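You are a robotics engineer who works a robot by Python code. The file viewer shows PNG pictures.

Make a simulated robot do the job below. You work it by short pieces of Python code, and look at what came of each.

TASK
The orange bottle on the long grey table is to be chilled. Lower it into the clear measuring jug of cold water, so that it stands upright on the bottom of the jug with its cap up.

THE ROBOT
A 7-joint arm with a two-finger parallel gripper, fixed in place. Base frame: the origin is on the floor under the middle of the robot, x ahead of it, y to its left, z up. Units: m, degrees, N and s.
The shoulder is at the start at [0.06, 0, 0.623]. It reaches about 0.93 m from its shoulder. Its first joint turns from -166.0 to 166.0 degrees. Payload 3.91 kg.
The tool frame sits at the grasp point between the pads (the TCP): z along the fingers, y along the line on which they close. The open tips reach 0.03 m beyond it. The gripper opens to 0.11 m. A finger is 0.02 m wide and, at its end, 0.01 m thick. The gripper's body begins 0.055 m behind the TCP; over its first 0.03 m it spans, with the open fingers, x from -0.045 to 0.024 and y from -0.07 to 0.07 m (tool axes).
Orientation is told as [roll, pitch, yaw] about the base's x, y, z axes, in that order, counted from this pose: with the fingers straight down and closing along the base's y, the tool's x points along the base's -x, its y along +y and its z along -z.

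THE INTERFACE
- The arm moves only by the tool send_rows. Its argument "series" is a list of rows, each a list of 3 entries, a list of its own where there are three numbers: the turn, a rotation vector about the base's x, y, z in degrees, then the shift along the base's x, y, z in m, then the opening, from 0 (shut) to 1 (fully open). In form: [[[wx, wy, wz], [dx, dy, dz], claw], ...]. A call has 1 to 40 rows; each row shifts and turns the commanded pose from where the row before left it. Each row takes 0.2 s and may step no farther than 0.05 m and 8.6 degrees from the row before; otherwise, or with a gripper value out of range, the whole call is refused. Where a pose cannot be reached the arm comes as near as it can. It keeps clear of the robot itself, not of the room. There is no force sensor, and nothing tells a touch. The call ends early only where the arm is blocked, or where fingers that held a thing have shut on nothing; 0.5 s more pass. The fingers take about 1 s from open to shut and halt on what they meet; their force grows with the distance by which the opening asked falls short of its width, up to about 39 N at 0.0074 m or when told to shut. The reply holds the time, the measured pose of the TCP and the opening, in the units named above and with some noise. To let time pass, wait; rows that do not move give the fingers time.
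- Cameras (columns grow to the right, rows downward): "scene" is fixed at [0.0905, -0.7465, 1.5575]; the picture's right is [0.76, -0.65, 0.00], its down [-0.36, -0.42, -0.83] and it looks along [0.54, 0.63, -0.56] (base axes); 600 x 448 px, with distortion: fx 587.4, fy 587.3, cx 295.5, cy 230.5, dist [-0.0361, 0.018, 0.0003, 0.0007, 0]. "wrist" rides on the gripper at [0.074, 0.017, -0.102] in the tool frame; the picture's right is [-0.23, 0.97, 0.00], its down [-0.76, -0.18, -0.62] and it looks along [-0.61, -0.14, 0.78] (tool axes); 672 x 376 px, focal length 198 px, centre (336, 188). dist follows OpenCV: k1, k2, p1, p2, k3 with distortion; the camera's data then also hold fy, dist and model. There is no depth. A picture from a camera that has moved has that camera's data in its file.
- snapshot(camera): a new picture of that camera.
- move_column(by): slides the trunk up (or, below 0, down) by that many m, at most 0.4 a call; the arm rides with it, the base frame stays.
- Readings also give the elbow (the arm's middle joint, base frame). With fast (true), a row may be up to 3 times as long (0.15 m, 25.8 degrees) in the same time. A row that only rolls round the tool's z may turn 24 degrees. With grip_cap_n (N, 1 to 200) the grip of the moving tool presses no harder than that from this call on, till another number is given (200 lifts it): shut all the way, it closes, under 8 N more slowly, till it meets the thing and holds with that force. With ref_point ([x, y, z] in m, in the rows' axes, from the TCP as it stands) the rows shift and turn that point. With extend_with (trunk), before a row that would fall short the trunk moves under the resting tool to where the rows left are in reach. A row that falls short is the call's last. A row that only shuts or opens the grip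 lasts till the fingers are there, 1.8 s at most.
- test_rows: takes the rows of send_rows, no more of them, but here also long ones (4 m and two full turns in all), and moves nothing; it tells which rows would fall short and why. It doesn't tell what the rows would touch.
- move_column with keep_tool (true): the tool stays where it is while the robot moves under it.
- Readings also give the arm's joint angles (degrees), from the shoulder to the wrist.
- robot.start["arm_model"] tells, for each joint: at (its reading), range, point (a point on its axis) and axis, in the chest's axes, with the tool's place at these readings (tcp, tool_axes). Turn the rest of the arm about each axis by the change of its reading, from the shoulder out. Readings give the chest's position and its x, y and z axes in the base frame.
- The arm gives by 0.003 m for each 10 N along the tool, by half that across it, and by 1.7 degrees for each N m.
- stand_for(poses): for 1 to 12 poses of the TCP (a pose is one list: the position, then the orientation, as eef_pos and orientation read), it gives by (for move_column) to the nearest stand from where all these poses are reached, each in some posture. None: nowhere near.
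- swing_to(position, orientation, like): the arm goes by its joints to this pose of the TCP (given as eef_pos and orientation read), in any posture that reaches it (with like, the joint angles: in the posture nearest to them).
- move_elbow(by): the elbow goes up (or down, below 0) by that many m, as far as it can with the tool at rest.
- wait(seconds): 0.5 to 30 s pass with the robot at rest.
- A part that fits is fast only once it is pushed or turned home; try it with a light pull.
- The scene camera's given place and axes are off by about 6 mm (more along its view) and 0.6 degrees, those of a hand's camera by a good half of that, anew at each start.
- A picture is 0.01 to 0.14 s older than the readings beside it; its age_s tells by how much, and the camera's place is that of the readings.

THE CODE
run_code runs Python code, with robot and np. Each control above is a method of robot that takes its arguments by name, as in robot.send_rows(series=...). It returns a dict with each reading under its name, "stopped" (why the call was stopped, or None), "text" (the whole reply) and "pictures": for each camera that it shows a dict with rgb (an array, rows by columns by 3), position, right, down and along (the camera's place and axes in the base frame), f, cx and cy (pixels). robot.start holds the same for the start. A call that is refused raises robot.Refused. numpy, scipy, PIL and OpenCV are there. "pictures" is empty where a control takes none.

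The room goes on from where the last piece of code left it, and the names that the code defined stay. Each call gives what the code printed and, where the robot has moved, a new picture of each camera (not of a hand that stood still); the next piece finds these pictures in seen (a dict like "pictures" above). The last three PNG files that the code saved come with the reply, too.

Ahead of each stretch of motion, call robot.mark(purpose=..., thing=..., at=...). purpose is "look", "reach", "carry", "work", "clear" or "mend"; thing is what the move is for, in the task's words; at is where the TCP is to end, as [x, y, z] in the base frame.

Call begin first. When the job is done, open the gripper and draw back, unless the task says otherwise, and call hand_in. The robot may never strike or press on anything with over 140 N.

Request:
begin()

```text
The code runs in /workdir/runs/start0.
t: 0.0
eef_pos: [0.3997, -0.0825, 0.9592]
orientation: [0.0, 0.1, 0.0]
gripper_width: 0.11
joint angles: [8.8, 1.0, -5.1, 66.1, 0.1, 112.8, -13.8]
elbow: [0.1029, -0.0108, 0.9964]
trunk travel left (down, up): [-0.178, 0.012]
chest position: [0.0003, 0.0014, 0.6227]
chest axes: [[1.0, -0.0002, -0.001], [0.0002, 1.0, -0.0007], [0.001, 0.0007, 1.0]]
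at 0 s; pictures: scene, wrist
```

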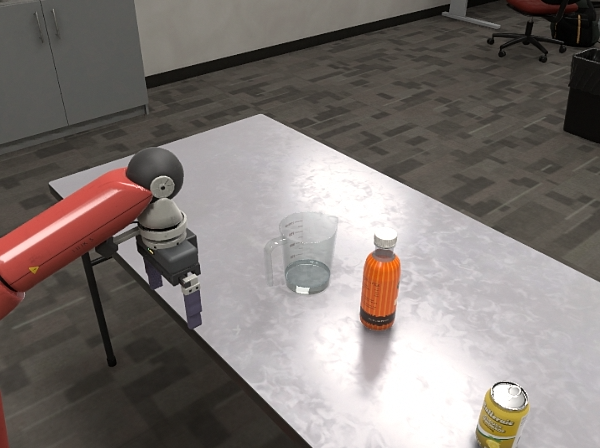

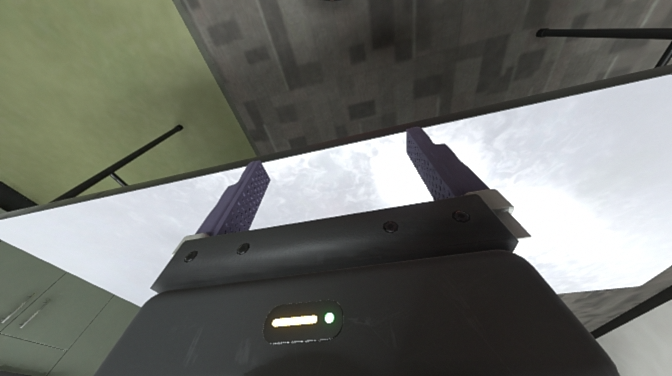

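```python
import cv2
from PIL import Image
S=robot.start
print({k:v for k,v in S.items() if k not in('pictures',)})
for k,p in S['pictures'].items():
    print(k,{a:b for a,b in p.items() if a!='rgb'})
sc=S['pictures']['scene']
ims=[robot.snapshot(camera='scene')['pictures']['scene']['rgb'].astype(float) for i in range(8)]
avg=np.mean(ims,0).astype(np.uint8)
Image.fromarray(avg).resize((1500,1120),Image.BICUBIC).save('a.png')
Image.fromarray(avg[195:345,250:420]).resize((170*7,150*7),Image.BICUBIC).save('b.png')
```

```text
{'stopped': None, 'text': 't: 0.0\neef_pos: [0.3997, -0.0825, 0.9592]\norientation: [0.0, 0.1, 0.0]\ngripper_width: 0.11\njoint angles: [8.8, 1.0, -5.1, 66.1, 0.1, 112.8, -13.8]\nelbow: [0.1029, -0.0108, 0.9964]\ntrunk travel left (down, up): [-0.178, 0.012]\nchest position: [0.0003, 0.0014, 0.6227]\nchest axes: [[1.0, -0.0002, -0.001], [0.0002, 1.0, -0.0007], [0.001, 0.0007, 1.0]]', 't': 0.0, 'eef_pos': [0.3997, -0.0825, 0.9592], 'orientation': [0.0, 0.1, 0.0], 'gripper_width': 0.11, 'joint angles': [8.8, 1.0, -5.1, 66.1, 0.1, 112.8, -13.8], 'elbow': [0.1029, -0.0108, 0.9964], 'trunk travel left (down, up)': [-0.178, 0.012], 'chest position': [0.0003, 0.0014, 0.6227], 'chest axes': [[1.0, -0.0002, -0.001], [0.0002, 1.0, -0.0007], [0.001, 0.0007, 1.0]], 'arm_model': {'at': [8.77, 1.05, -5.1, 66.14, 0.09, 112.81, -13.81], 'range': [[-164.0, 164.0], [-84.0, 118.0], [-147.0, 147.0], [2.0, 147.0], [-164.0, 164.0], [-115.0, 115.0], [-172.0, 172.0]], 'point': [[0.0595, -0.0003, -0.1672], [0.0593, -0.0004, 0.0003], [0.0613, -0.0008, 0.1126], [0.1026, -0.0109, 0.374], [0.1872, -0.0317, 0.452], [0.3975, -0.0835, 0.5433], [0.3976, -0.0835, 0.4733]], 'axis': [[0.001, 0.0007, -1.0], [0.1524, 0.9883, 0.0009], [0.017, -0.0035, 0.9998], [0.2396, 0.9709, -0.0007], [0.8947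, -0.2206, 0.3885], [0.239, 0.971, 0.0008], [0.001, 0.0006, -1.0]], 'slides': [False, False, False, False, False, False, False], 'tcp': [0.3977, -0.0834, 0.3383], 'tool_axes': [[-1.0, 0.0004, -0.001], [0.0004, 1.0, 0.0006], [0.001, 0.0006, -1.0]]}}
scene {'position': array([ 0.0905, -0.7465,  1.5575]), 'right': array([ 0.7607, -0.6492,  0.    ]), 'down': array([-0.361 , -0.423 , -0.8311]), 'along': array([ 0.5395,  0.6322, -0.5561]), 'f': 587.4, 'cx': 295.5, 'cy': 230.5, 'fy': 587.3, 'dist': array([-0.0361,  0.018 ,  0.0003,  0.0007,  0.    ]), 'model': 'radial', 'age_s': 0.033}
wrist {'position': array([ 0.3259, -0.065 ,  1.0608]), 'right': array([ 0.2275,  0.9738, -0.0013]), 'down': array([ 0.7618, -0.1771,  0.6231]), 'along': array([ 0.6066, -0.1427, -0.7821]), 'f': 197.5, 'cx': 336.0, 'cy': 188.0, 'age_s': 0.03}
at 0 s; pictures: a.png, b.png
```

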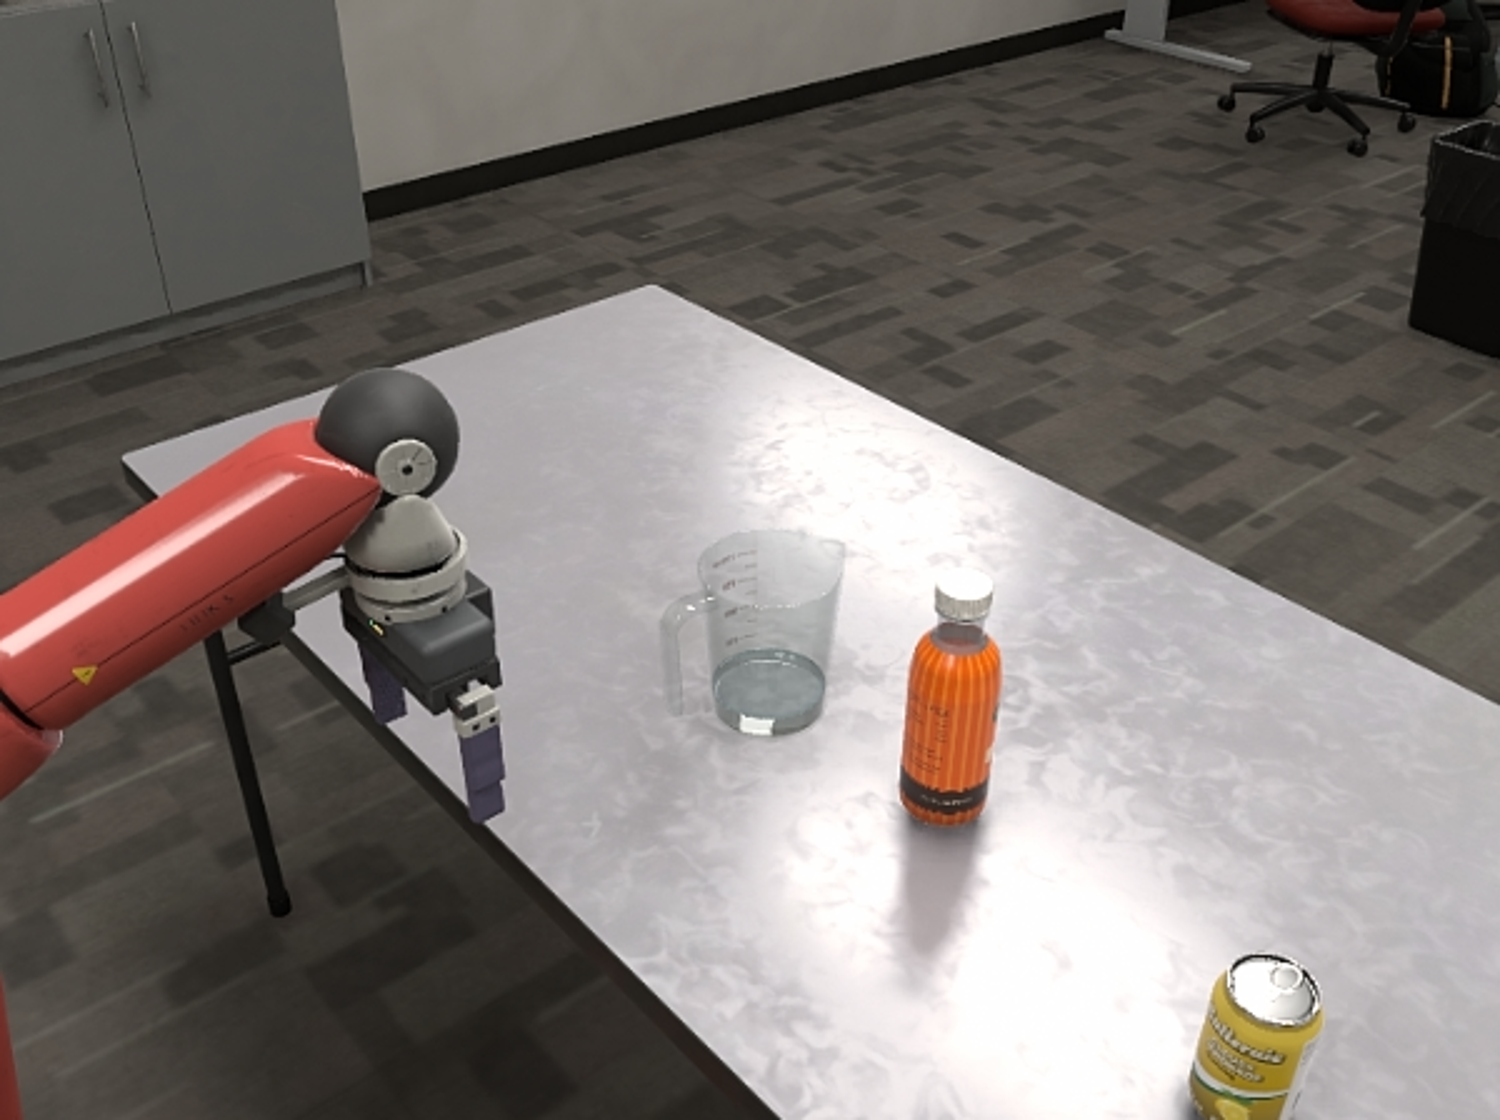

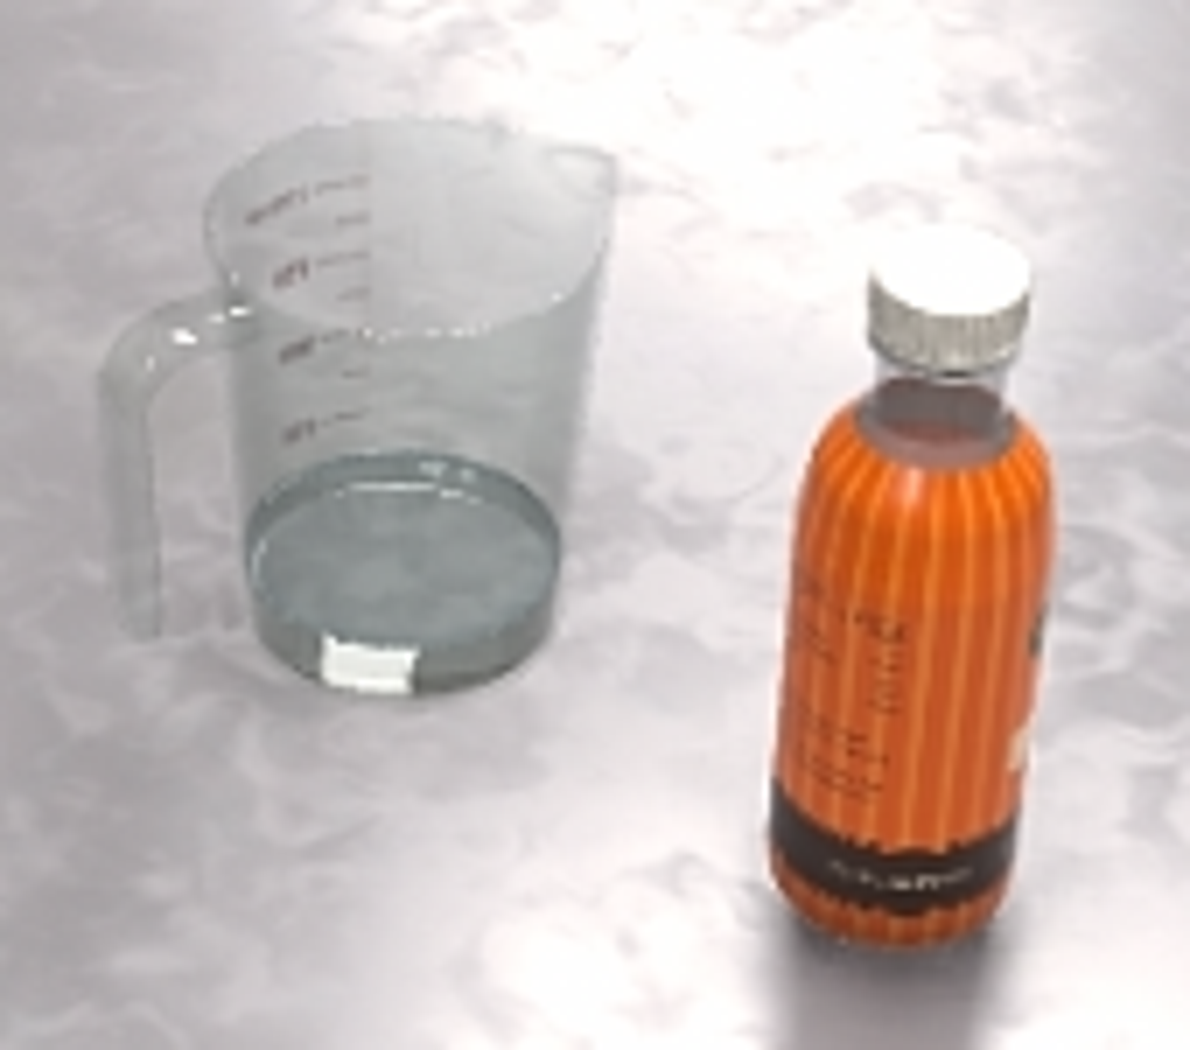

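```python
def ray(c,u,v):
    if 'dist' in c and c['dist'] is not None:
        K=np.array([[c['f'],0,c['cx']],[0,c['fy'],c['cy']],[0,0,1]])
        x,y=cv2.undistortPoints(np.array([[[u,v]]],float),K,np.array(c['dist']))[0,0]
    else:
        x,y=(u-c['cx'])/c['f'],(v-c['cy'])/c['f']
    d=c['along']+x*c['right']+y*c['down']
    return d/np.linalg.norm(d)
def onz(c,u,v,z):
    d=ray(c,u,v);return c['position']+d*(z-c['position'][2])/d[2]
def proj(c,P):
    P=np.atleast_2d(P)-c['position']
    q=np.stack([P@c['right'],P@c['down'],P@c['along']],1)
    if 'dist' in c and c['dist'] is not None:
        K=np.array([[c['f'],0,c['cx']],[0,c['fy'],c['cy']],[0,0,1]])
        return cv2.projectPoints(q,np.zeros(3),np.zeros(3),K,np.array(c['dist']))[0][:,0]
    return np.stack([c['cx']+c['f']*q[:,0]/q[:,2],c['cy']+c['f']*q[:,1]/q[:,2]],1)
wr=S['pictures']['wrist']
wavg=np.mean([robot.snapshot(camera='wrist')['pictures']['wrist']['rgb'].astype(float) for i in range(6)],0).astype(np.uint8)
Image.fromarray(wavg).resize((1344,752),Image.BICUBIC).save('a.png')
g=wavg.mean(2)
wp=[]
for u in list(range(20,230,15))+list(range(280,395,15))+list(range(440,660,15)):
    v0=int(round(219-(219-75)*u/672))
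    col=g[v0-12:v0+12,u]
    d=np.diff(col);i=np.argmax(d); w=d[max(i-1,0):i+2].clip(0); 
    wp.append((u,v0-12+0.5+np.sum(w*np.arange(max(i-1,0),max(i-1,0)+len(w)))/w.sum()))
g=avg.mean(2)
sp=[]
for v in list(range(340,446,8))+[186,190,194]:
    u0=int(round(49+(312-49)*(v-184)/(447-184)))
    row=g[v,u0-8:u0+8];d=np.diff(row);i=np.argmax(d);w=d[max(i-1,0):i+2].clip(0)
    sp.append((u0-8+0.5+np.sum(w*np.arange(max(i-1,0),max(i-1,0)+len(w)))/w.sum(),v))
print(np.round(wp,1).tolist(),np.round(sp,1).tolist())
for z in (0.70,0.72,0.74,0.76):
    A=np.array([onz(wr,*p,z) for p in wp]);B=np.array([onz(sc,*p,z) for p in sp])
    print(z,np.polyfit(A[:,1],A[:,0],1),np.polyfit(B[:,1],B[:,0],1))
    print('  bottle',onz(sc,377,318,z),'jug',onz(sc,307.5,279,z), 'corners',onz(sc,49,182,z),onz(sc,261,113,z),onz(sc,599,281,z))
```

```text
[[20.0, 215.1], [35.0, 211.7], [50.0, 208.4], [65.0, 205.2], [80.0, 202.1], [95.0, 198.6], [110.0, 195.4], [125.0, 192.1], [140.0, 188.9], [155.0, 185.6], [170.0, 182.4], [185.0, 179.1], [200.0, 175.8], [215.0, 172.5], [280.0, 158.2], [295.0, 155.1], [310.0, 151.8], [325.0, 148.4], [340.0, 145.2], [355.0, 142.0], [370.0, 138.9], [385.0, 135.4], [440.0, 123.5], [455.0, 120.4], [470.0, 117.2], [485.0, 114.1], [500.0, 110.6], [515.0, 107.4], [530.0, 104.2], [545.0, 101.0], [560.0, 97.6], [575.0, 94.4], [590.0, 91.1], [605.0, 88.1], [620.0, 84.6], [635.0, 81.3], [650.0, 78.1]] [[204.2, 340.0], [212.3, 348.0], [220.3, 356.0], [228.3, 364.0], [236.3, 372.0], [244.3, 380.0], [252.4, 388.0], [260.4, 396.0], [268.4, 404.0], [276.5, 412.0], [284.5, 420.0], [292.6, 428.0], [300.6, 436.0], [308.7, 444.0], [50.9, 186.0], [54.8, 190.0], [58.8, 194.0]]
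0.7 [-0.00464341  0.50135684] [0.00667463 0.51632503]
  bottle [ 0.83608695 -0.14258705  0.7       ] jug [0.81140097 0.05507769 0.7       ] corners [0.5273014 0.9118722 0.7      ] [1.33886933 0.91600565 0.7       ] [ 1.32509164 -0.39478474  0.7       ]
0.72 [-0.00464341  0.49161412] [0.00667463 0.50650947]
  bottle [ 0.81869717 -0.15667248  0.72      ] jug [0.79458695 0.036382   0.72      ] corners [0.51711362 0.87319297 0.72      ] [1.30975284 0.87723001 0.72      ] [ 1.2962965  -0.40298802  0.72      ]
0.74 [-0.00464341  0.4818714 ] [0.00667463 0.4966939 ]
  bottle [ 0.80130738 -0.17075792  0.74      ] jug [0.77777293 0.01768631 0.74      ] corners [0.50692583 0.83451373 0.74      ] [1.28063636 0.83845436 0.74      ] [ 1.26750136 -0.41119129  0.74      ]
0.76 [-0.00464341  0.47212868] [0.00667463 0.48687833]
  bottle [ 0.7839176  -0.18484335  0.76      ] jug [ 0.76095892 -0.00100938  0.76      ] corners [0.49673804 0.7958345  0.76      ] [1.25151987 0.79967872 0.76      ] [ 1.23870622 -0.41939456  0.76      ]
at 0 s; pictures: a.png
```

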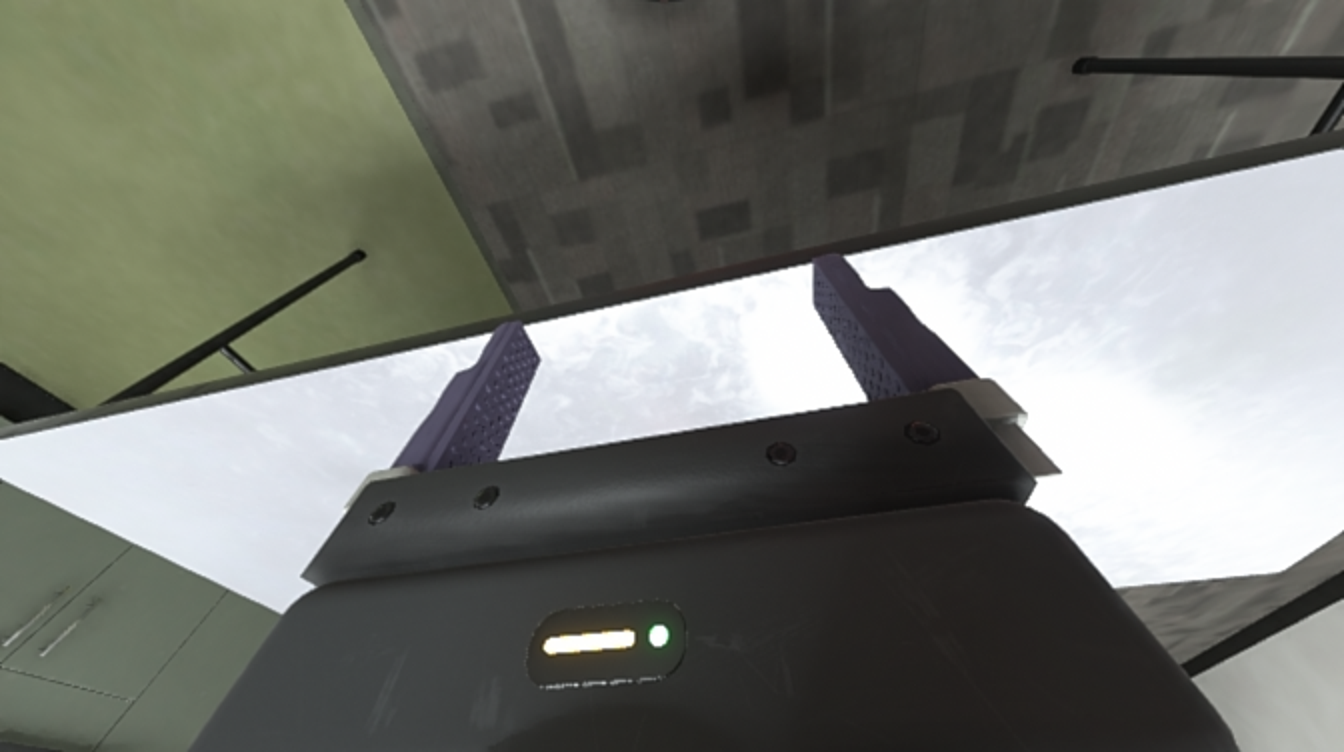

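```python
def tri(obs):
    A=np.zeros((3,3));b=np.zeros(3)
    for c,u,v in obs:
        d=ray(c,u,v);M=np.eye(3)-np.outer(d,d);A+=M;b+=M@c['position']
    P=np.linalg.solve(A,b)
    return P,[np.round(proj(c,P)[0]-[u,v],2) for c,u,v in obs]
print(tri([(sc,261,112.5),(wr,640.5,286)]))
print('foot',onz(sc,111.5,363,0),onz(wr,540,32.5,0))
def B(x,y): return (250+(x+.5)/7-.5,195+(y+.5)/7-.5)
from scipy.optimize import least_squares
def fitcirc(c,pts,z):
    P=np.array([onz(c,*p,z) for p in pts])[:,:2]
    r=least_squares(lambda q:np.linalg.norm(P-q[:2],axis=1)-q[2],[*P.mean(0),0.04])
    return np.round(r.x,4),np.round(np.abs(r.fun).max(),4)
rim=[B(*p) for p in [(205,225),(225,175),(290,132),(370,118),(450,120),(235,280),(300,322),(400,337),(480,329),(557,297)]]
bot=[B(*p) for p in [(255,625),(290,668),(350,692),(410,697),(480,685),(530,655),(552,615)]]
capt=[B(*p) for p in [(870,270),(890,298),(950,316),(1005,305),(1031,275),(1010,240),(960,226)]]
for zt in (0.72,0.74,0.76):
    print('zt',zt,'jug bottom',fitcirc(sc,bot,zt))
    for h in (0.12,0.13,0.14,0.15): print('   rim',h,fitcirc(sc,rim,zt+h))
    print('  bottle base',fitcirc(sc,[B(*p) for p in [(771,845),(800,885),(850,908),(900,913),(960,905),(1005,870)]],zt+0.018))
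    for h in (0.18,0.19,0.20,0.21): print('   cap',h,fitcirc(sc,capt,zt+h))
Image.fromarray(avg[370:448,460:545]).resize((85*10,78*10),Image.BICUBIC).save('b.png')
Image.fromarray(avg[190:340,80:220]).resize((140*7,150*7),Image.BICUBIC).save('c.png')
```

```text
(array([1.32463034, 0.89082668, 0.70901162]), [array([1.01, 1.19]), array([2.79, 0.77])])
foot [5.46494294e-01 8.03096309e-01 2.22044605e-16] [0.5272219 0.7697842 0.       ]
zt 0.72 jug bottom (array([0.7904, 0.0338, 0.0493]), np.float64(0.0005))
   rim 0.12 (array([0.8173, 0.0652, 0.0634]), np.float64(0.0013))
   rim 0.13 (array([0.8072, 0.0539, 0.0625]), np.float64(0.0013))
   rim 0.14 (array([0.7971, 0.0426, 0.0617]), np.float64(0.0013))
   rim 0.15 (array([0.7869, 0.0313, 0.0608]), np.float64(0.0012))
  bottle base (array([ 0.8131, -0.1585,  0.0365]), np.float64(0.0008))
   cap 0.18 (array([ 0.8592, -0.1223,  0.0234]), np.float64(0.001))
   cap 0.19 (array([ 0.8475, -0.1318,  0.023 ]), np.float64(0.001))
   cap 0.2 (array([ 0.8358, -0.1413,  0.0227]), np.float64(0.001))
   cap 0.21 (array([ 0.8242, -0.1508,  0.0223]), np.float64(0.001))
zt 0.74 jug bottom (array([0.7737, 0.0152, 0.0482]), np.float64(0.0005))
   rim 0.12 (array([0.7971, 0.0426, 0.0617]), np.float64(0.0013))
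   rim 0.13 (array([0.7869, 0.0313, 0.0608]), np.float64(0.0012))
   rim 0.14 (array([0.7768, 0.02  , 0.0599]), np.float64(0.0012))
   rim 0.15 (array([0.7667, 0.0086, 0.059 ]), np.float64(0.0012))
  bottle base (array([ 0.7955, -0.1729,  0.0356]), np.float64(0.0008))
   cap 0.18 (array([ 0.8358, -0.1413,  0.0227]), np.float64(0.001))
   cap 0.19 (array([ 0.8242, -0.1508,  0.0223]), np.float64(0.001))
   cap 0.2 (array([ 0.8125, -0.1603,  0.022 ]), np.float64(0.0009))
   cap 0.21 (array([ 0.8008, -0.1698,  0.0216]), np.float64(0.0009))
zt 0.76 jug bottom (array([ 0.757 , -0.0034,  0.047 ]), np.float64(0.0005))
   rim 0.12 (array([0.7768, 0.02  , 0.0599]), np.float64(0.0012))
   rim 0.13 (array([0.7667, 0.0086, 0.059 ]), np.float64(0.0012))
   rim 0.14 (array([ 0.7565, -0.0027,  0.0581]), np.float64(0.0012))
   rim 0.15 (array([ 0.7464, -0.014 ,  0.0572]), np.float64(0.0012))
  bottle base (array([ 0.7779, -0.1872,  0.0347]), np.float64(0.0007))
   cap 0.18 (array([ 0.8125, -0.1603,  0.022 ]), np.float64(0.0009))
   cap 0.19 (array([ 0.8008, -0.1698,  0.0216]), np.float64(0.0009))
   cap 0.2 (array([ 0.7891, -0.1793,  0.0213]), np.float64(0.0009))
   cap 0.21 (array([ 0.7774, -0.1888,  0.0209]), np.float64(0.0009))
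at 0 s; pictures: b.png, c.png
```

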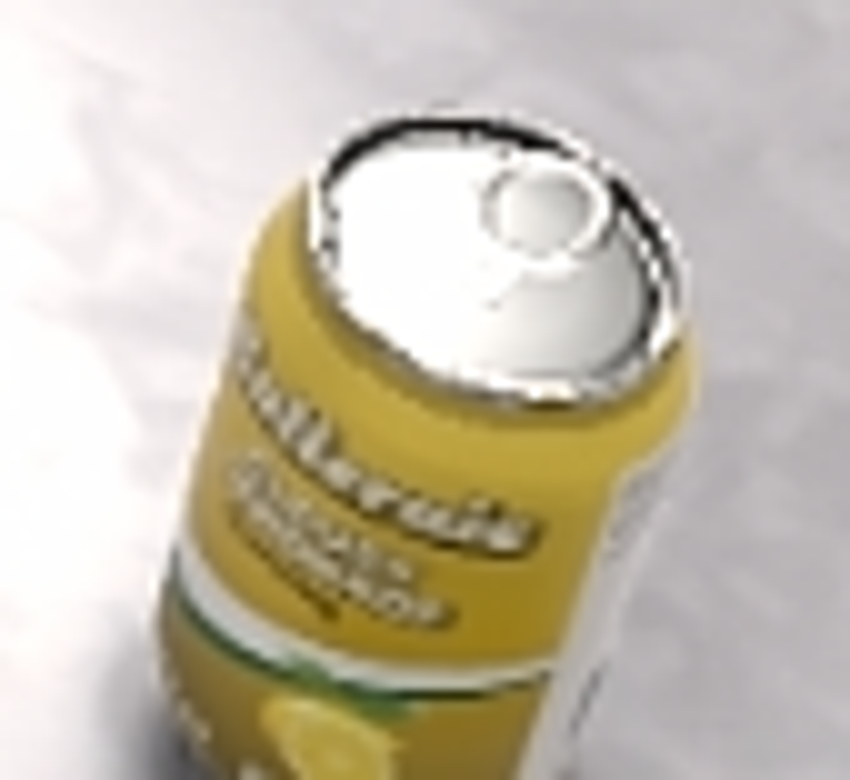

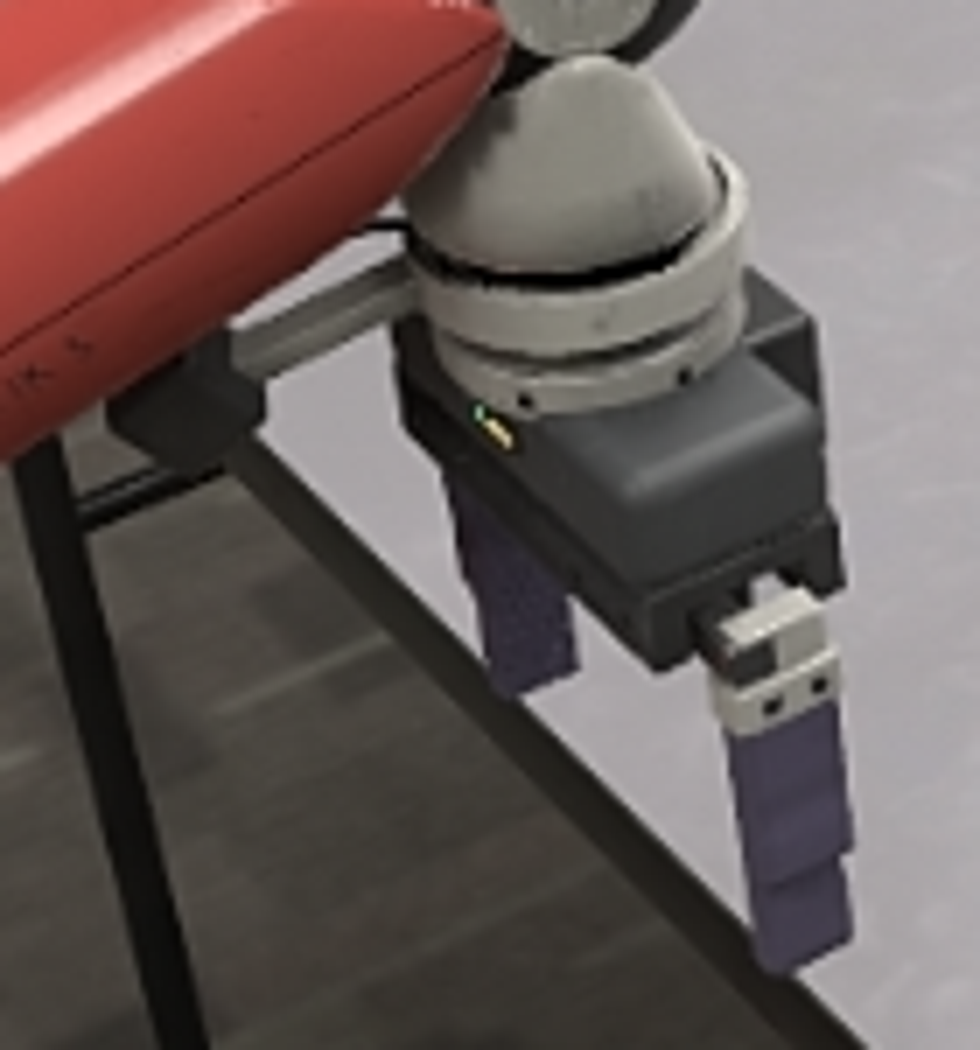

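```python
from scipy.spatial.transform import Rotation as Rot, Slerp
R0=np.diag([-1.,1,-1])
def Rof(o): return Rot.from_euler('xyz',o,degrees=True).as_matrix()@R0
def oof(R): return Rot.from_matrix(R@R0.T).as_euler('xyz',degrees=True)
def Rz(a): return Rot.from_euler('z',a,degrees=True).as_matrix()
def Ry(a): return Rot.from_euler('y',a,degrees=True).as_matrix()
def Rside(yaw,tilt,roll=180): return Rz(yaw)@Ry(-(90-tilt))@Rz(roll)@R0
M=S['arm_model']
def fk(q,chest=np.array([0.0003,0.0014,0.6227])):
    R=np.eye(3);t=np.zeros(3);pts=[]
    for i in range(7):
        p=np.array(M['point'][i]);a=np.array(M['axis'][i]);a=a/np.linalg.norm(a)
        pts.append(R@p+t+chest)
        Ri=Rot.from_rotvec(a*np.radians(q[i]-M['at'][i])).as_matrix()
        t=R@(p-Ri@p)+t;R=R@Ri
    return R@np.array(M['tcp'])+t+chest,R@np.array(M['tool_axes']).T,np.array(pts)
lo,hi=np.array(M['range']).T
def ik(p,R,q0):
    def f(q):
        a,b,_=fk(q);return np.r_[(a-p)*1000,Rot.from_matrix(b@R.T).as_rotvec(degrees=True)*3,0.01*q[2]]
    r=least_squares(f,np.clip(q0,lo+.1,hi-.1),bounds=(lo,hi));return np.round(r.x,1),np.round(np.abs(r.fun[:6]).max(),2)
for sgn in (1,-1):
  for nm,p,yaw in [('grasp',[0.786,-0.173,0.945],0),('up',[0.775,-0.09,1.11],7),('over',[0.764,0.013,1.11],13),('in',[0.764,0.013,0.95],13)]:
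    for tilt in (0,5):
        print(sgn,nm,tilt,ik(np.array(p),Rside(yaw,tilt),[10,30,0,40,0,30,sgn*160]))
for z in (0.76,0.77,0.78): print('handle tip',onz(sc,*B(140,630),z))
for z in (0.85,0.86,0.87): print('handle top',onz(sc,*B(150,335),z))
print('spout',onz(sc,*B(612,157),0.883))
def wcam(p,R):
    Rs=Rof(S['orientation']);T=R@Rs.T
    return dict(position=p+T@(wr['position']-np.array(S['eef_pos'])),right=T@wr['right'],down=T@wr['down'],along=T@wr['along'],f=wr['f'],cx=336.,cy=188.)
def circ(x,y,z,r,n=60):
    a=np.linspace(0,2*np.pi,n);return np.stack([x+r*np.cos(a),y+r*np.sin(a),z+0*a],1)
def draw(img,c,curves,s=2,col=(255,0,0),box=None):
    x0,y0,x1,y1=box or (0,0,img.shape[1],img.shape[0])
    im=np.array(Image.fromarray(img[y0:y1,x0:x1]).resize(((x1-x0)*s,(y1-y0)*s),Image.BICUBIC))
    for C in curves:
        q=(proj(c,C)-[x0,y0]+.5)*s-.5
        for p in q: cv2.circle(im,(int(round(p[0])),int(round(p[1]))),1,col,-1)
    return im
cur=[circ(.774,.015,.74,.048),circ(.774,.015,.883,.06),circ(.796,-.173,.954,.0215),circ(.796,-.173,.89,.0355),circ(.796,-.173,.75,.0355)]
Image.fromarray(np.vstack([draw(wavg,wcam(np.array(p),Rside(0,3)),cur,1) for p in ([.60,-.17,.95],[.66,-.173,.95],[.70,-.173,.95])])).save('a.png')
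```

```text
1 grasp 0 (array([ 18.4,  26.7,   0. ,  68.9, 106.1,  19.2,  72.9]), np.float64(0.0))
1 grasp 5 (array([18.4, 27. ,  0. , 65.5, 81.5, 18.5, 97.2]), np.float64(0.0))
1 up 0 (array([ 12.7,  33.2,   0. ,  29.2,  37.6,  33.5, 147.2]), np.float64(0.0))
1 up 5 (array([ 12.7,  40.5,   0.7,  12.1,  26.9,  45.4, 158.3]), np.float64(2.22))
1 over 0 (array([  3.8,  26.8,   0. ,  40.4,  37.8,  28.1, 145.6]), np.float64(0.0))
1 over 5 (array([  3.8,  30.7,   0. ,  30.1,  27.9,  37.9, 155.7]), np.float64(0.0))
1 in 0 (array([ 41.3,  27.3,  56. ,  79.6, -14.5,  -5.2, 172. ]), np.float64(0.01))
1 in 5 (array([ 3.8, 19.2,  0. , 76.5, 91.5, 16.7, 86.9]), np.float64(0.0))
-1 grasp 0 (array([  18.4,   26.7,    0. ,   68.9,  -73.8,  -19.2, -107.1]), np.float64(0.0))
-1 grasp 5 (array([  49.8,   36.4,   58.4,   65.5,  -38.4,    8. , -172. ]), np.float64(0.01))
-1 up 0 (array([  33.8,   51.3,  110.7,   35. ,  -89.7,   41.7, -172. ]), np.float64(3.46))
-1 up 5 (array([  31.9,   50. ,  109.9,   32.2,  -89.8,   46.1, -172. ]), np.float64(7.39))
-1 over 0 (array([  30.9,   40. ,   81.9,   40.4,  -57.8,   32.1, -172. ]), np.float64(0.02))
-1 over 5 (array([  24.9,   48.9,  110.3,   33.2,  -89.4,   49. , -172. ]), np.float64(1.56))
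-1 in 0 (array([   3.8,   19.1,    0. ,   79.6,  -63.6,  -18.9, -117.8]), np.float64(0.0))
-1 in 5 (array([  40.6,   27.2,   56.2,   76.5,  -30.4,    2.8, -172. ]), np.float64(0.01))
handle tip [0.68632097 0.03747372 0.76      ]
handle tip [0.67884986 0.02764333 0.77      ]
handle tip [0.67137875 0.01781294 0.78      ]
handle top [0.7084199  0.05695109 0.85      ]
handle top [0.69968605 0.04559489 0.86      ]
handle top [0.6909522  0.03423869 0.87      ]
spout [0.84608463 0.00218839 0.883     ]
at 0 s; pictures: a.png
```

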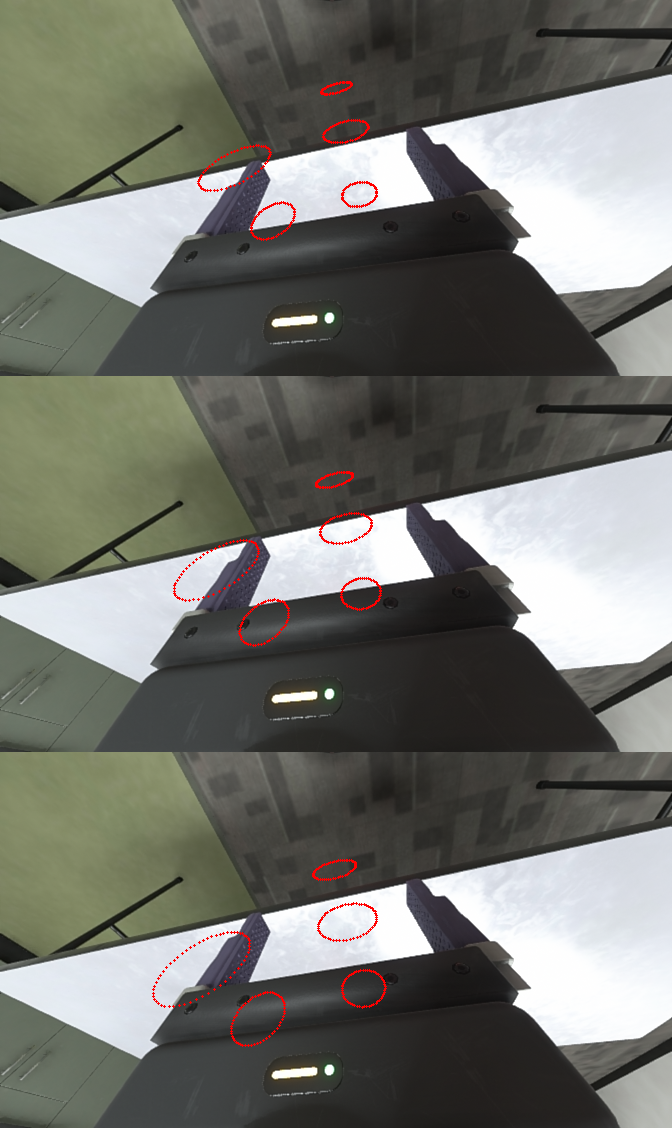

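```python
pA=np.array([0.645,-0.183,0.965]);RA=Rside(4,20)
qA,e=ik(pA,RA,[20,10,0,80,80,30,90]);print(qA,e,oof(RA))
q0=np.array(S['joint angles'])
for s in np.linspace(0,1,6): print(np.round(fk(q0+(qA-q0)*s)[0],3))
q=qA
for p,yaw,tilt in [([0.72,-0.178,0.948],4,3),([0.786,-0.173,0.945],4,3),([0.775,-0.165,1.02],5,3),([0.765,-0.13,1.105],7,3),([0.765,-0.08,1.115],10,3),([0.764,0.013,1.115],16,3),([0.764,0.013,0.95],16,3),([0.68,-0.01,0.96],16,3)]:
    q,e=ik(np.array(p),Rside(yaw,tilt),q);print(p,q,e)
Image.fromarray(draw(wavg,wcam(pA,RA),cur,1)).save('a.png')
print(robot.stand_for(poses=[[0.765,-0.08,1.115,*oof(Rside(10,3))],[0.764,0.013,1.115,*oof(Rside(16,3))],[0.786,-0.173,0.945,*oof(Rside(4,3))]])['text'])
```

```text
[ 26.6   8.9  -0.   79.4  52.6  37.  122.3] 0.0 [-2.54444375e-14  7.00000000e+01 -1.76000000e+02]
[ 0.398 -0.082  0.962]
[ 0.462 -0.078  0.944]
[ 0.522 -0.08   0.94 ]
[ 0.575 -0.095  0.946]
[ 0.618 -0.129  0.957]
[ 0.645 -0.183  0.966]
[0.72, -0.178, 0.948] [22.9 17.4  0.  80.7 99.  27.2 78.3] 0.0
[0.786, -0.173, 0.945] [19.8 27.8  0.  65.4 89.7 23.7 89. ] 0.0
[0.775, -0.165, 1.02] [ 19.7  28.   -0.   52.6  64.2  27.6 117.2] 0.0
[0.765, -0.13, 1.105] [ 17.2  35.7  -0.   23.3  38.5  41.1 147.7] 0.0
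[0.765, -0.08, 1.115] [ 13.   35.1   0.   22.4  35.8  41.7 150.3] 0.0
[0.764, 0.013, 1.115] [  5.   31.3   0.   29.5  35.4  38.  149.6] 0.0
[0.764, 0.013, 0.95] [ 5.  19.7  0.  77.  98.8 21.2 79.4] 0.0
[0.68, -0.01, 0.96] [  9.    6.8  -0.   92.8 103.   25.7  74.1] 0.0
by: None
at 0 s; pictures: scene, wrist, a.png
```

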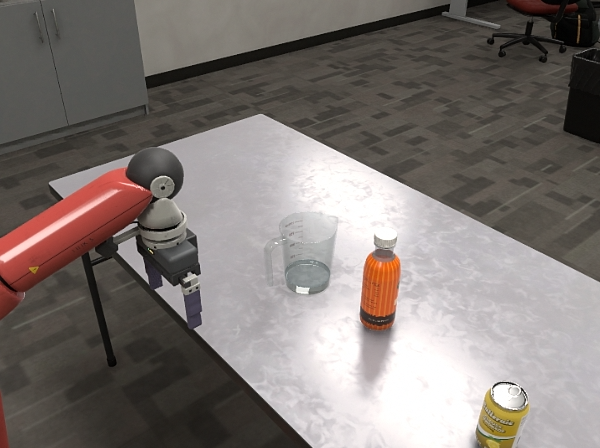

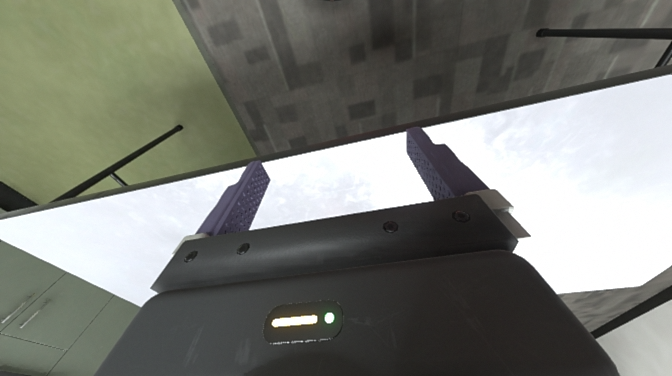

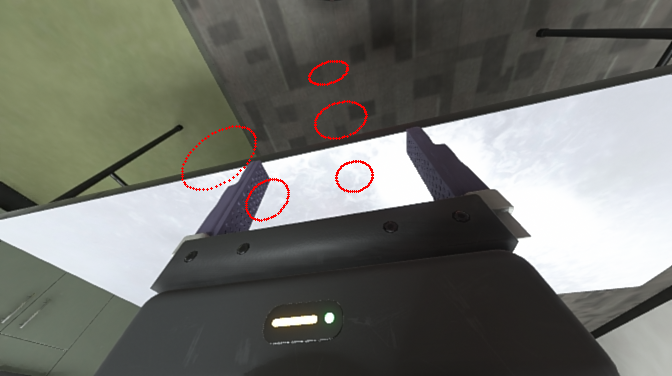

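```python
for p,yaw,tilt in [([0.786,-0.173,0.945],4,3),([0.764,0.013,0.95],16,3),([0.765,-0.08,1.115],10,3),([0.764,0.013,1.115],16,3),([0.764,0.013,1.115],16,0),([0.76,0.013,1.11],10,0),([0.755,-0.08,1.11],5,0),([0.76,0.013,1.11],10,-5),([0.76,0.013,1.09],10,0)]:
    print(p,yaw,tilt,robot.stand_for(poses=[[*p,*oof(Rside(yaw,tilt))]])['text'])
def rows_from(p,R,way,claw=1):
    out=[]
    for p1,R1 in way:
        out.append([Rot.from_matrix(R1@R.T).as_rotvec(degrees=True).tolist(),(np.array(p1)-p).tolist(),claw]);p=np.array(p1);R=R1
    return out
way=[fk(q0+(qA-q0)*s)[:2] for s in (0.25,.5,.75,1)]
for tilt in (0,3):
    w2=[(p,Rside(y,tilt)) for p,y in [([0.72,-0.178,0.948],4),([0.786,-0.173,0.945],4),([0.775,-0.165,1.02],5),([0.76,-0.13,1.105],7),([0.76,-0.08,1.115],10),([0.764,0.013,1.115],16),([0.764,0.013,0.95],16),([0.68,-0.01,0.96],16)]]
    print(robot.test_rows(series=rows_from(np.array(S['eef_pos']),Rof(S['orientation']),way+w2))['text'])
```

```text
[0.786, -0.173, 0.945] 4 3 by: 0.0
[0.764, 0.013, 0.95] 16 3 by: 0.0
[0.765, -0.08, 1.115] 10 3 by: None
[0.764, 0.013, 1.115] 16 3 by: None
solution.py:74: UserWarning: Gimbal lock detected. Setting third angle to zero since it is not possible to uniquely determine all angles.
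[0.764, 0.013, 1.115] 16 0 by: None
[0.76, 0.013, 1.11] 10 0 by: None
[0.755, -0.08, 1.11] 5 0 by: None
[0.76, 0.013, 1.11] 10 -5 by: 0.0
[0.76, 0.013, 1.09] 10 0 by: 0.0
every row is in reach
every row is in reach
at 0 s; pictures: scene, wrist
```

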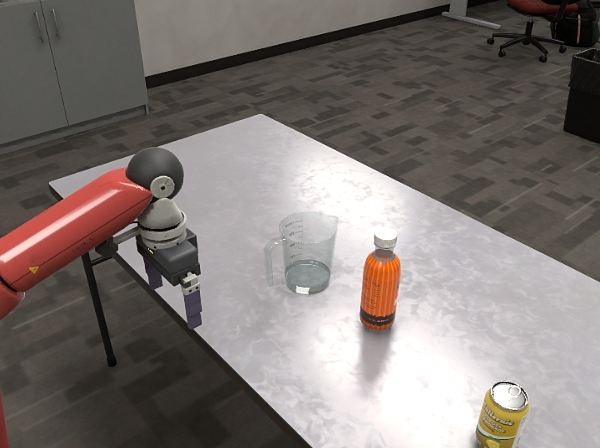

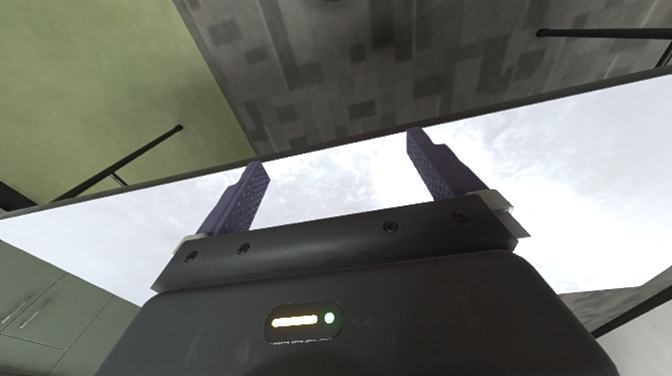

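```python
robot.mark(purpose='reach',thing='orange bottle',at=pA.tolist())
r=robot.swing_to(position=pA.tolist(),orientation=oof(RA).tolist(),like=qA.tolist())
print(r['text'])
def shot(cam,n=6):
    ps=[robot.snapshot(camera=cam)['pictures'][cam] for i in range(n)]
    c=dict(ps[-1]);c['rgb']=np.mean([p['rgb'].astype(float) for p in ps],0).astype(np.uint8)
    for k in('position','right','down','along'): c[k]=np.mean([p[k] for p in ps],0)
    return c
w1=shot('wrist');s1=shot('scene');r1=r
Image.fromarray(draw(w1['rgb'],w1,[],5,box=(140,40,400,240))).save('a.png')
Image.fromarray(draw(w1['rgb'],w1,cur,5,box=(140,40,400,240))).save('b.png')
```

```text
t: 4.0
eef_pos: [0.6449, -0.1836, 0.9645]
orientation: [-0.5, 69.9, -176.5]
gripper_width: 0.11
joint angles: [26.5, 8.6, -0.3, 79.5, 52.6, 37.2, 122.6]
elbow: [0.1437, -0.0456, 0.9869]
trunk travel left (down, up): [-0.178, 0.012]
chest position: [0.0007, 0.001, 0.6229]
chest axes: [[1.0, 0.0, -0.0016], [0.0, 1.0, -0.0001], [0.0016, 0.0001, 1.0]]
at 4 s; pictures: scene, wrist, a.png, b.png
```

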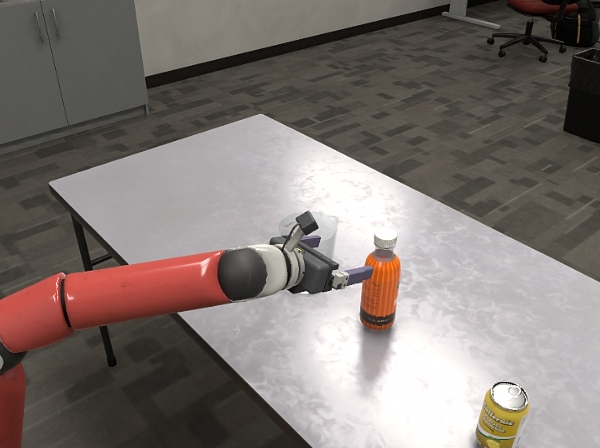

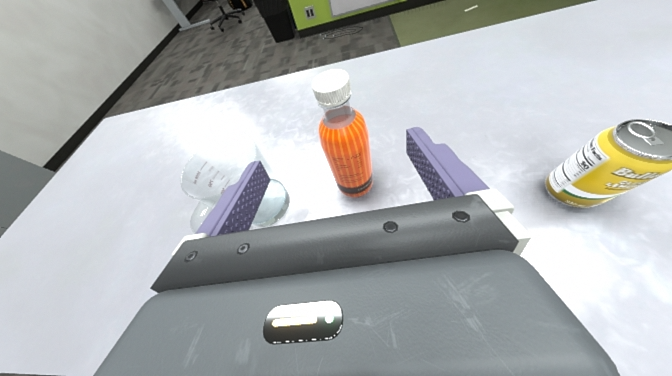

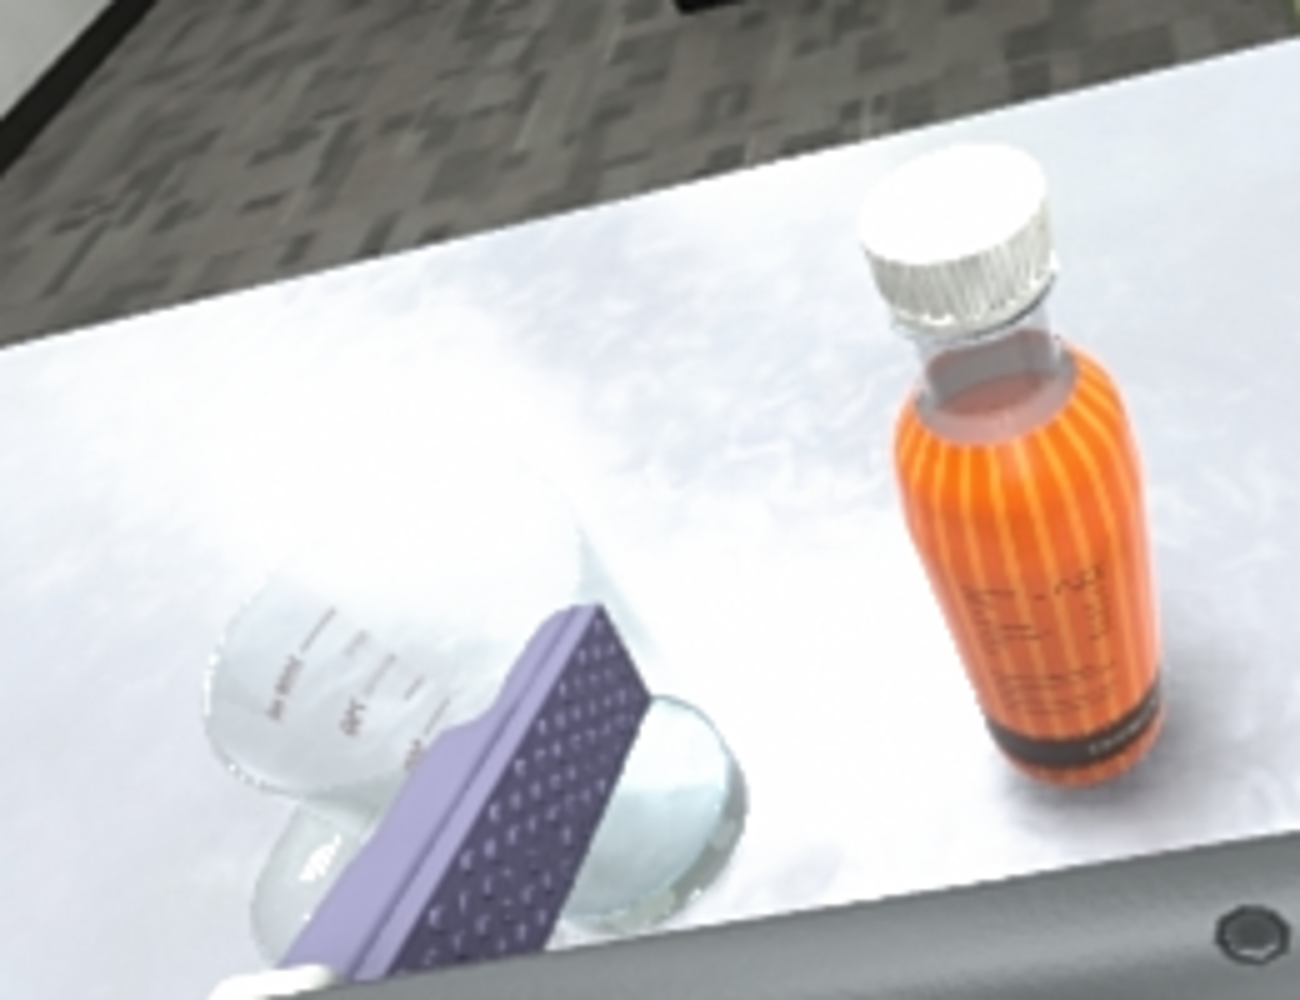

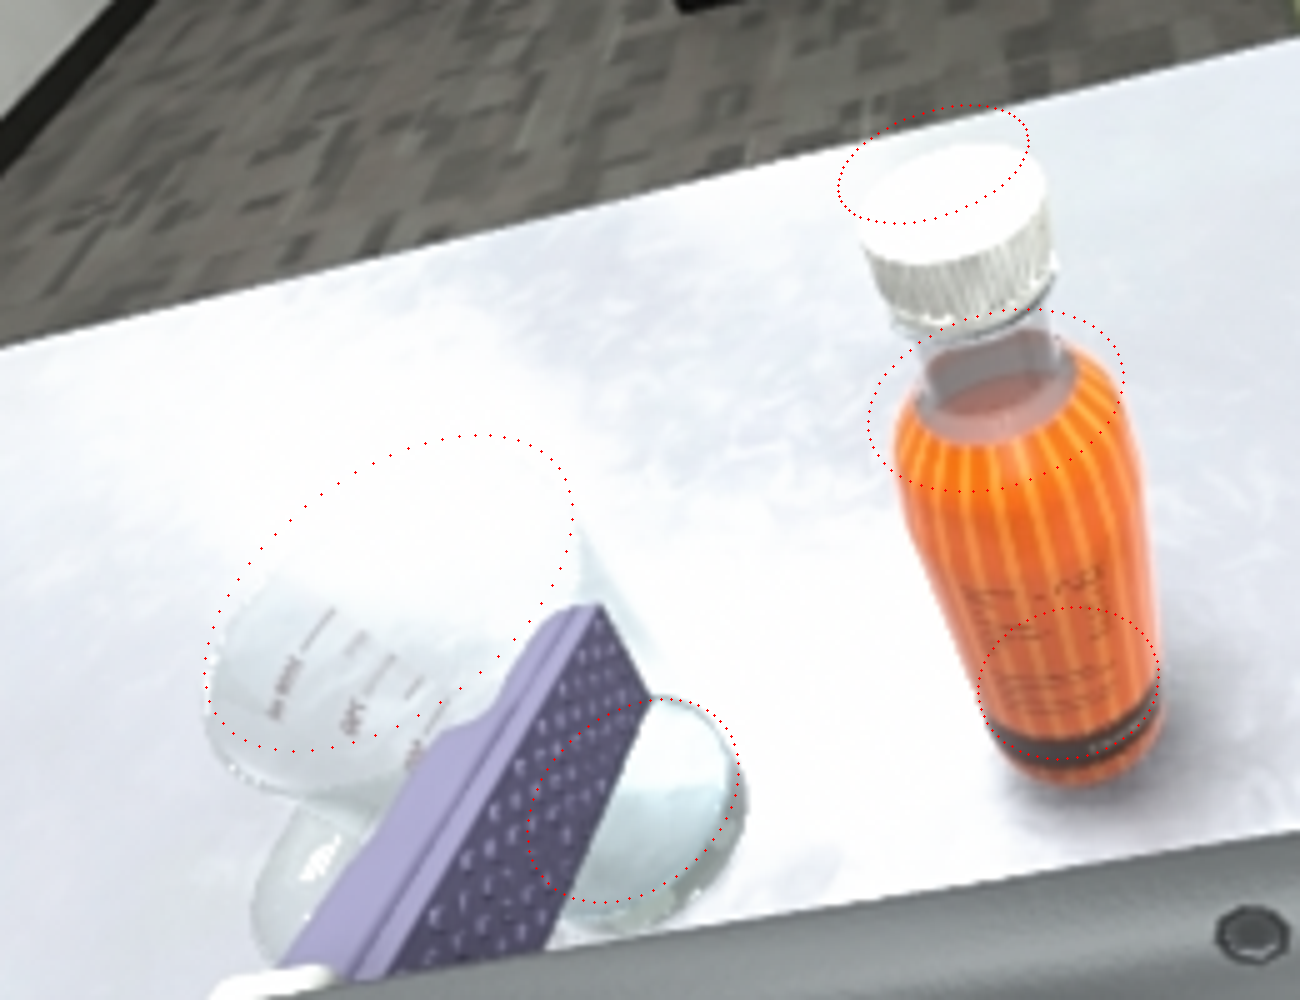

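```python
def fing(p,R,w=0.11):
    P=np.array([[x,s*y,0.03] for s in(-1,1) for y in (w/2,w/2+0.01) for x in(-.01,.01)])
    return P@R.T+p
p1=np.array(r1['eef_pos']);R1=Rof(r1['orientation'])
print(proj(w1,fing(p1,R1)))
a=draw(w1['rgb'],w1,[fing(p1,R1)],12,box=(235,145,285,195),col=(0,255,0))
b=draw(w1['rgb'],w1,[fing(p1,R1)],12,box=(390,115,440,165),col=(0,255,0))
Image.fromarray(np.hstack([a,b])).save('a.png')
Image.fromarray(draw(s1['rgb'],s1,[fing(p1,R1),w1['position'][None]],10,box=(285,205,405,305),col=(0,255,0))).save('b.png')
Image.fromarray(draw(avg,sc,[fing(np.array(S['eef_pos']),Rof(S['orientation']))],12,box=(135,260,215,335),col=(0,255,0))).save('c.png')
```

```text
[[272.89096407 181.68805539]
 [261.96584228 161.40609243]
 [261.82897156 183.87672302]
 [250.13270185 163.95260613]
 [408.35522489 154.88580961]
 [408.17758206 129.94105561]
 [422.07830387 152.17063342]
 [423.1252554  126.72428867]]
at 4 s; pictures: a.png, b.png, c.png
```

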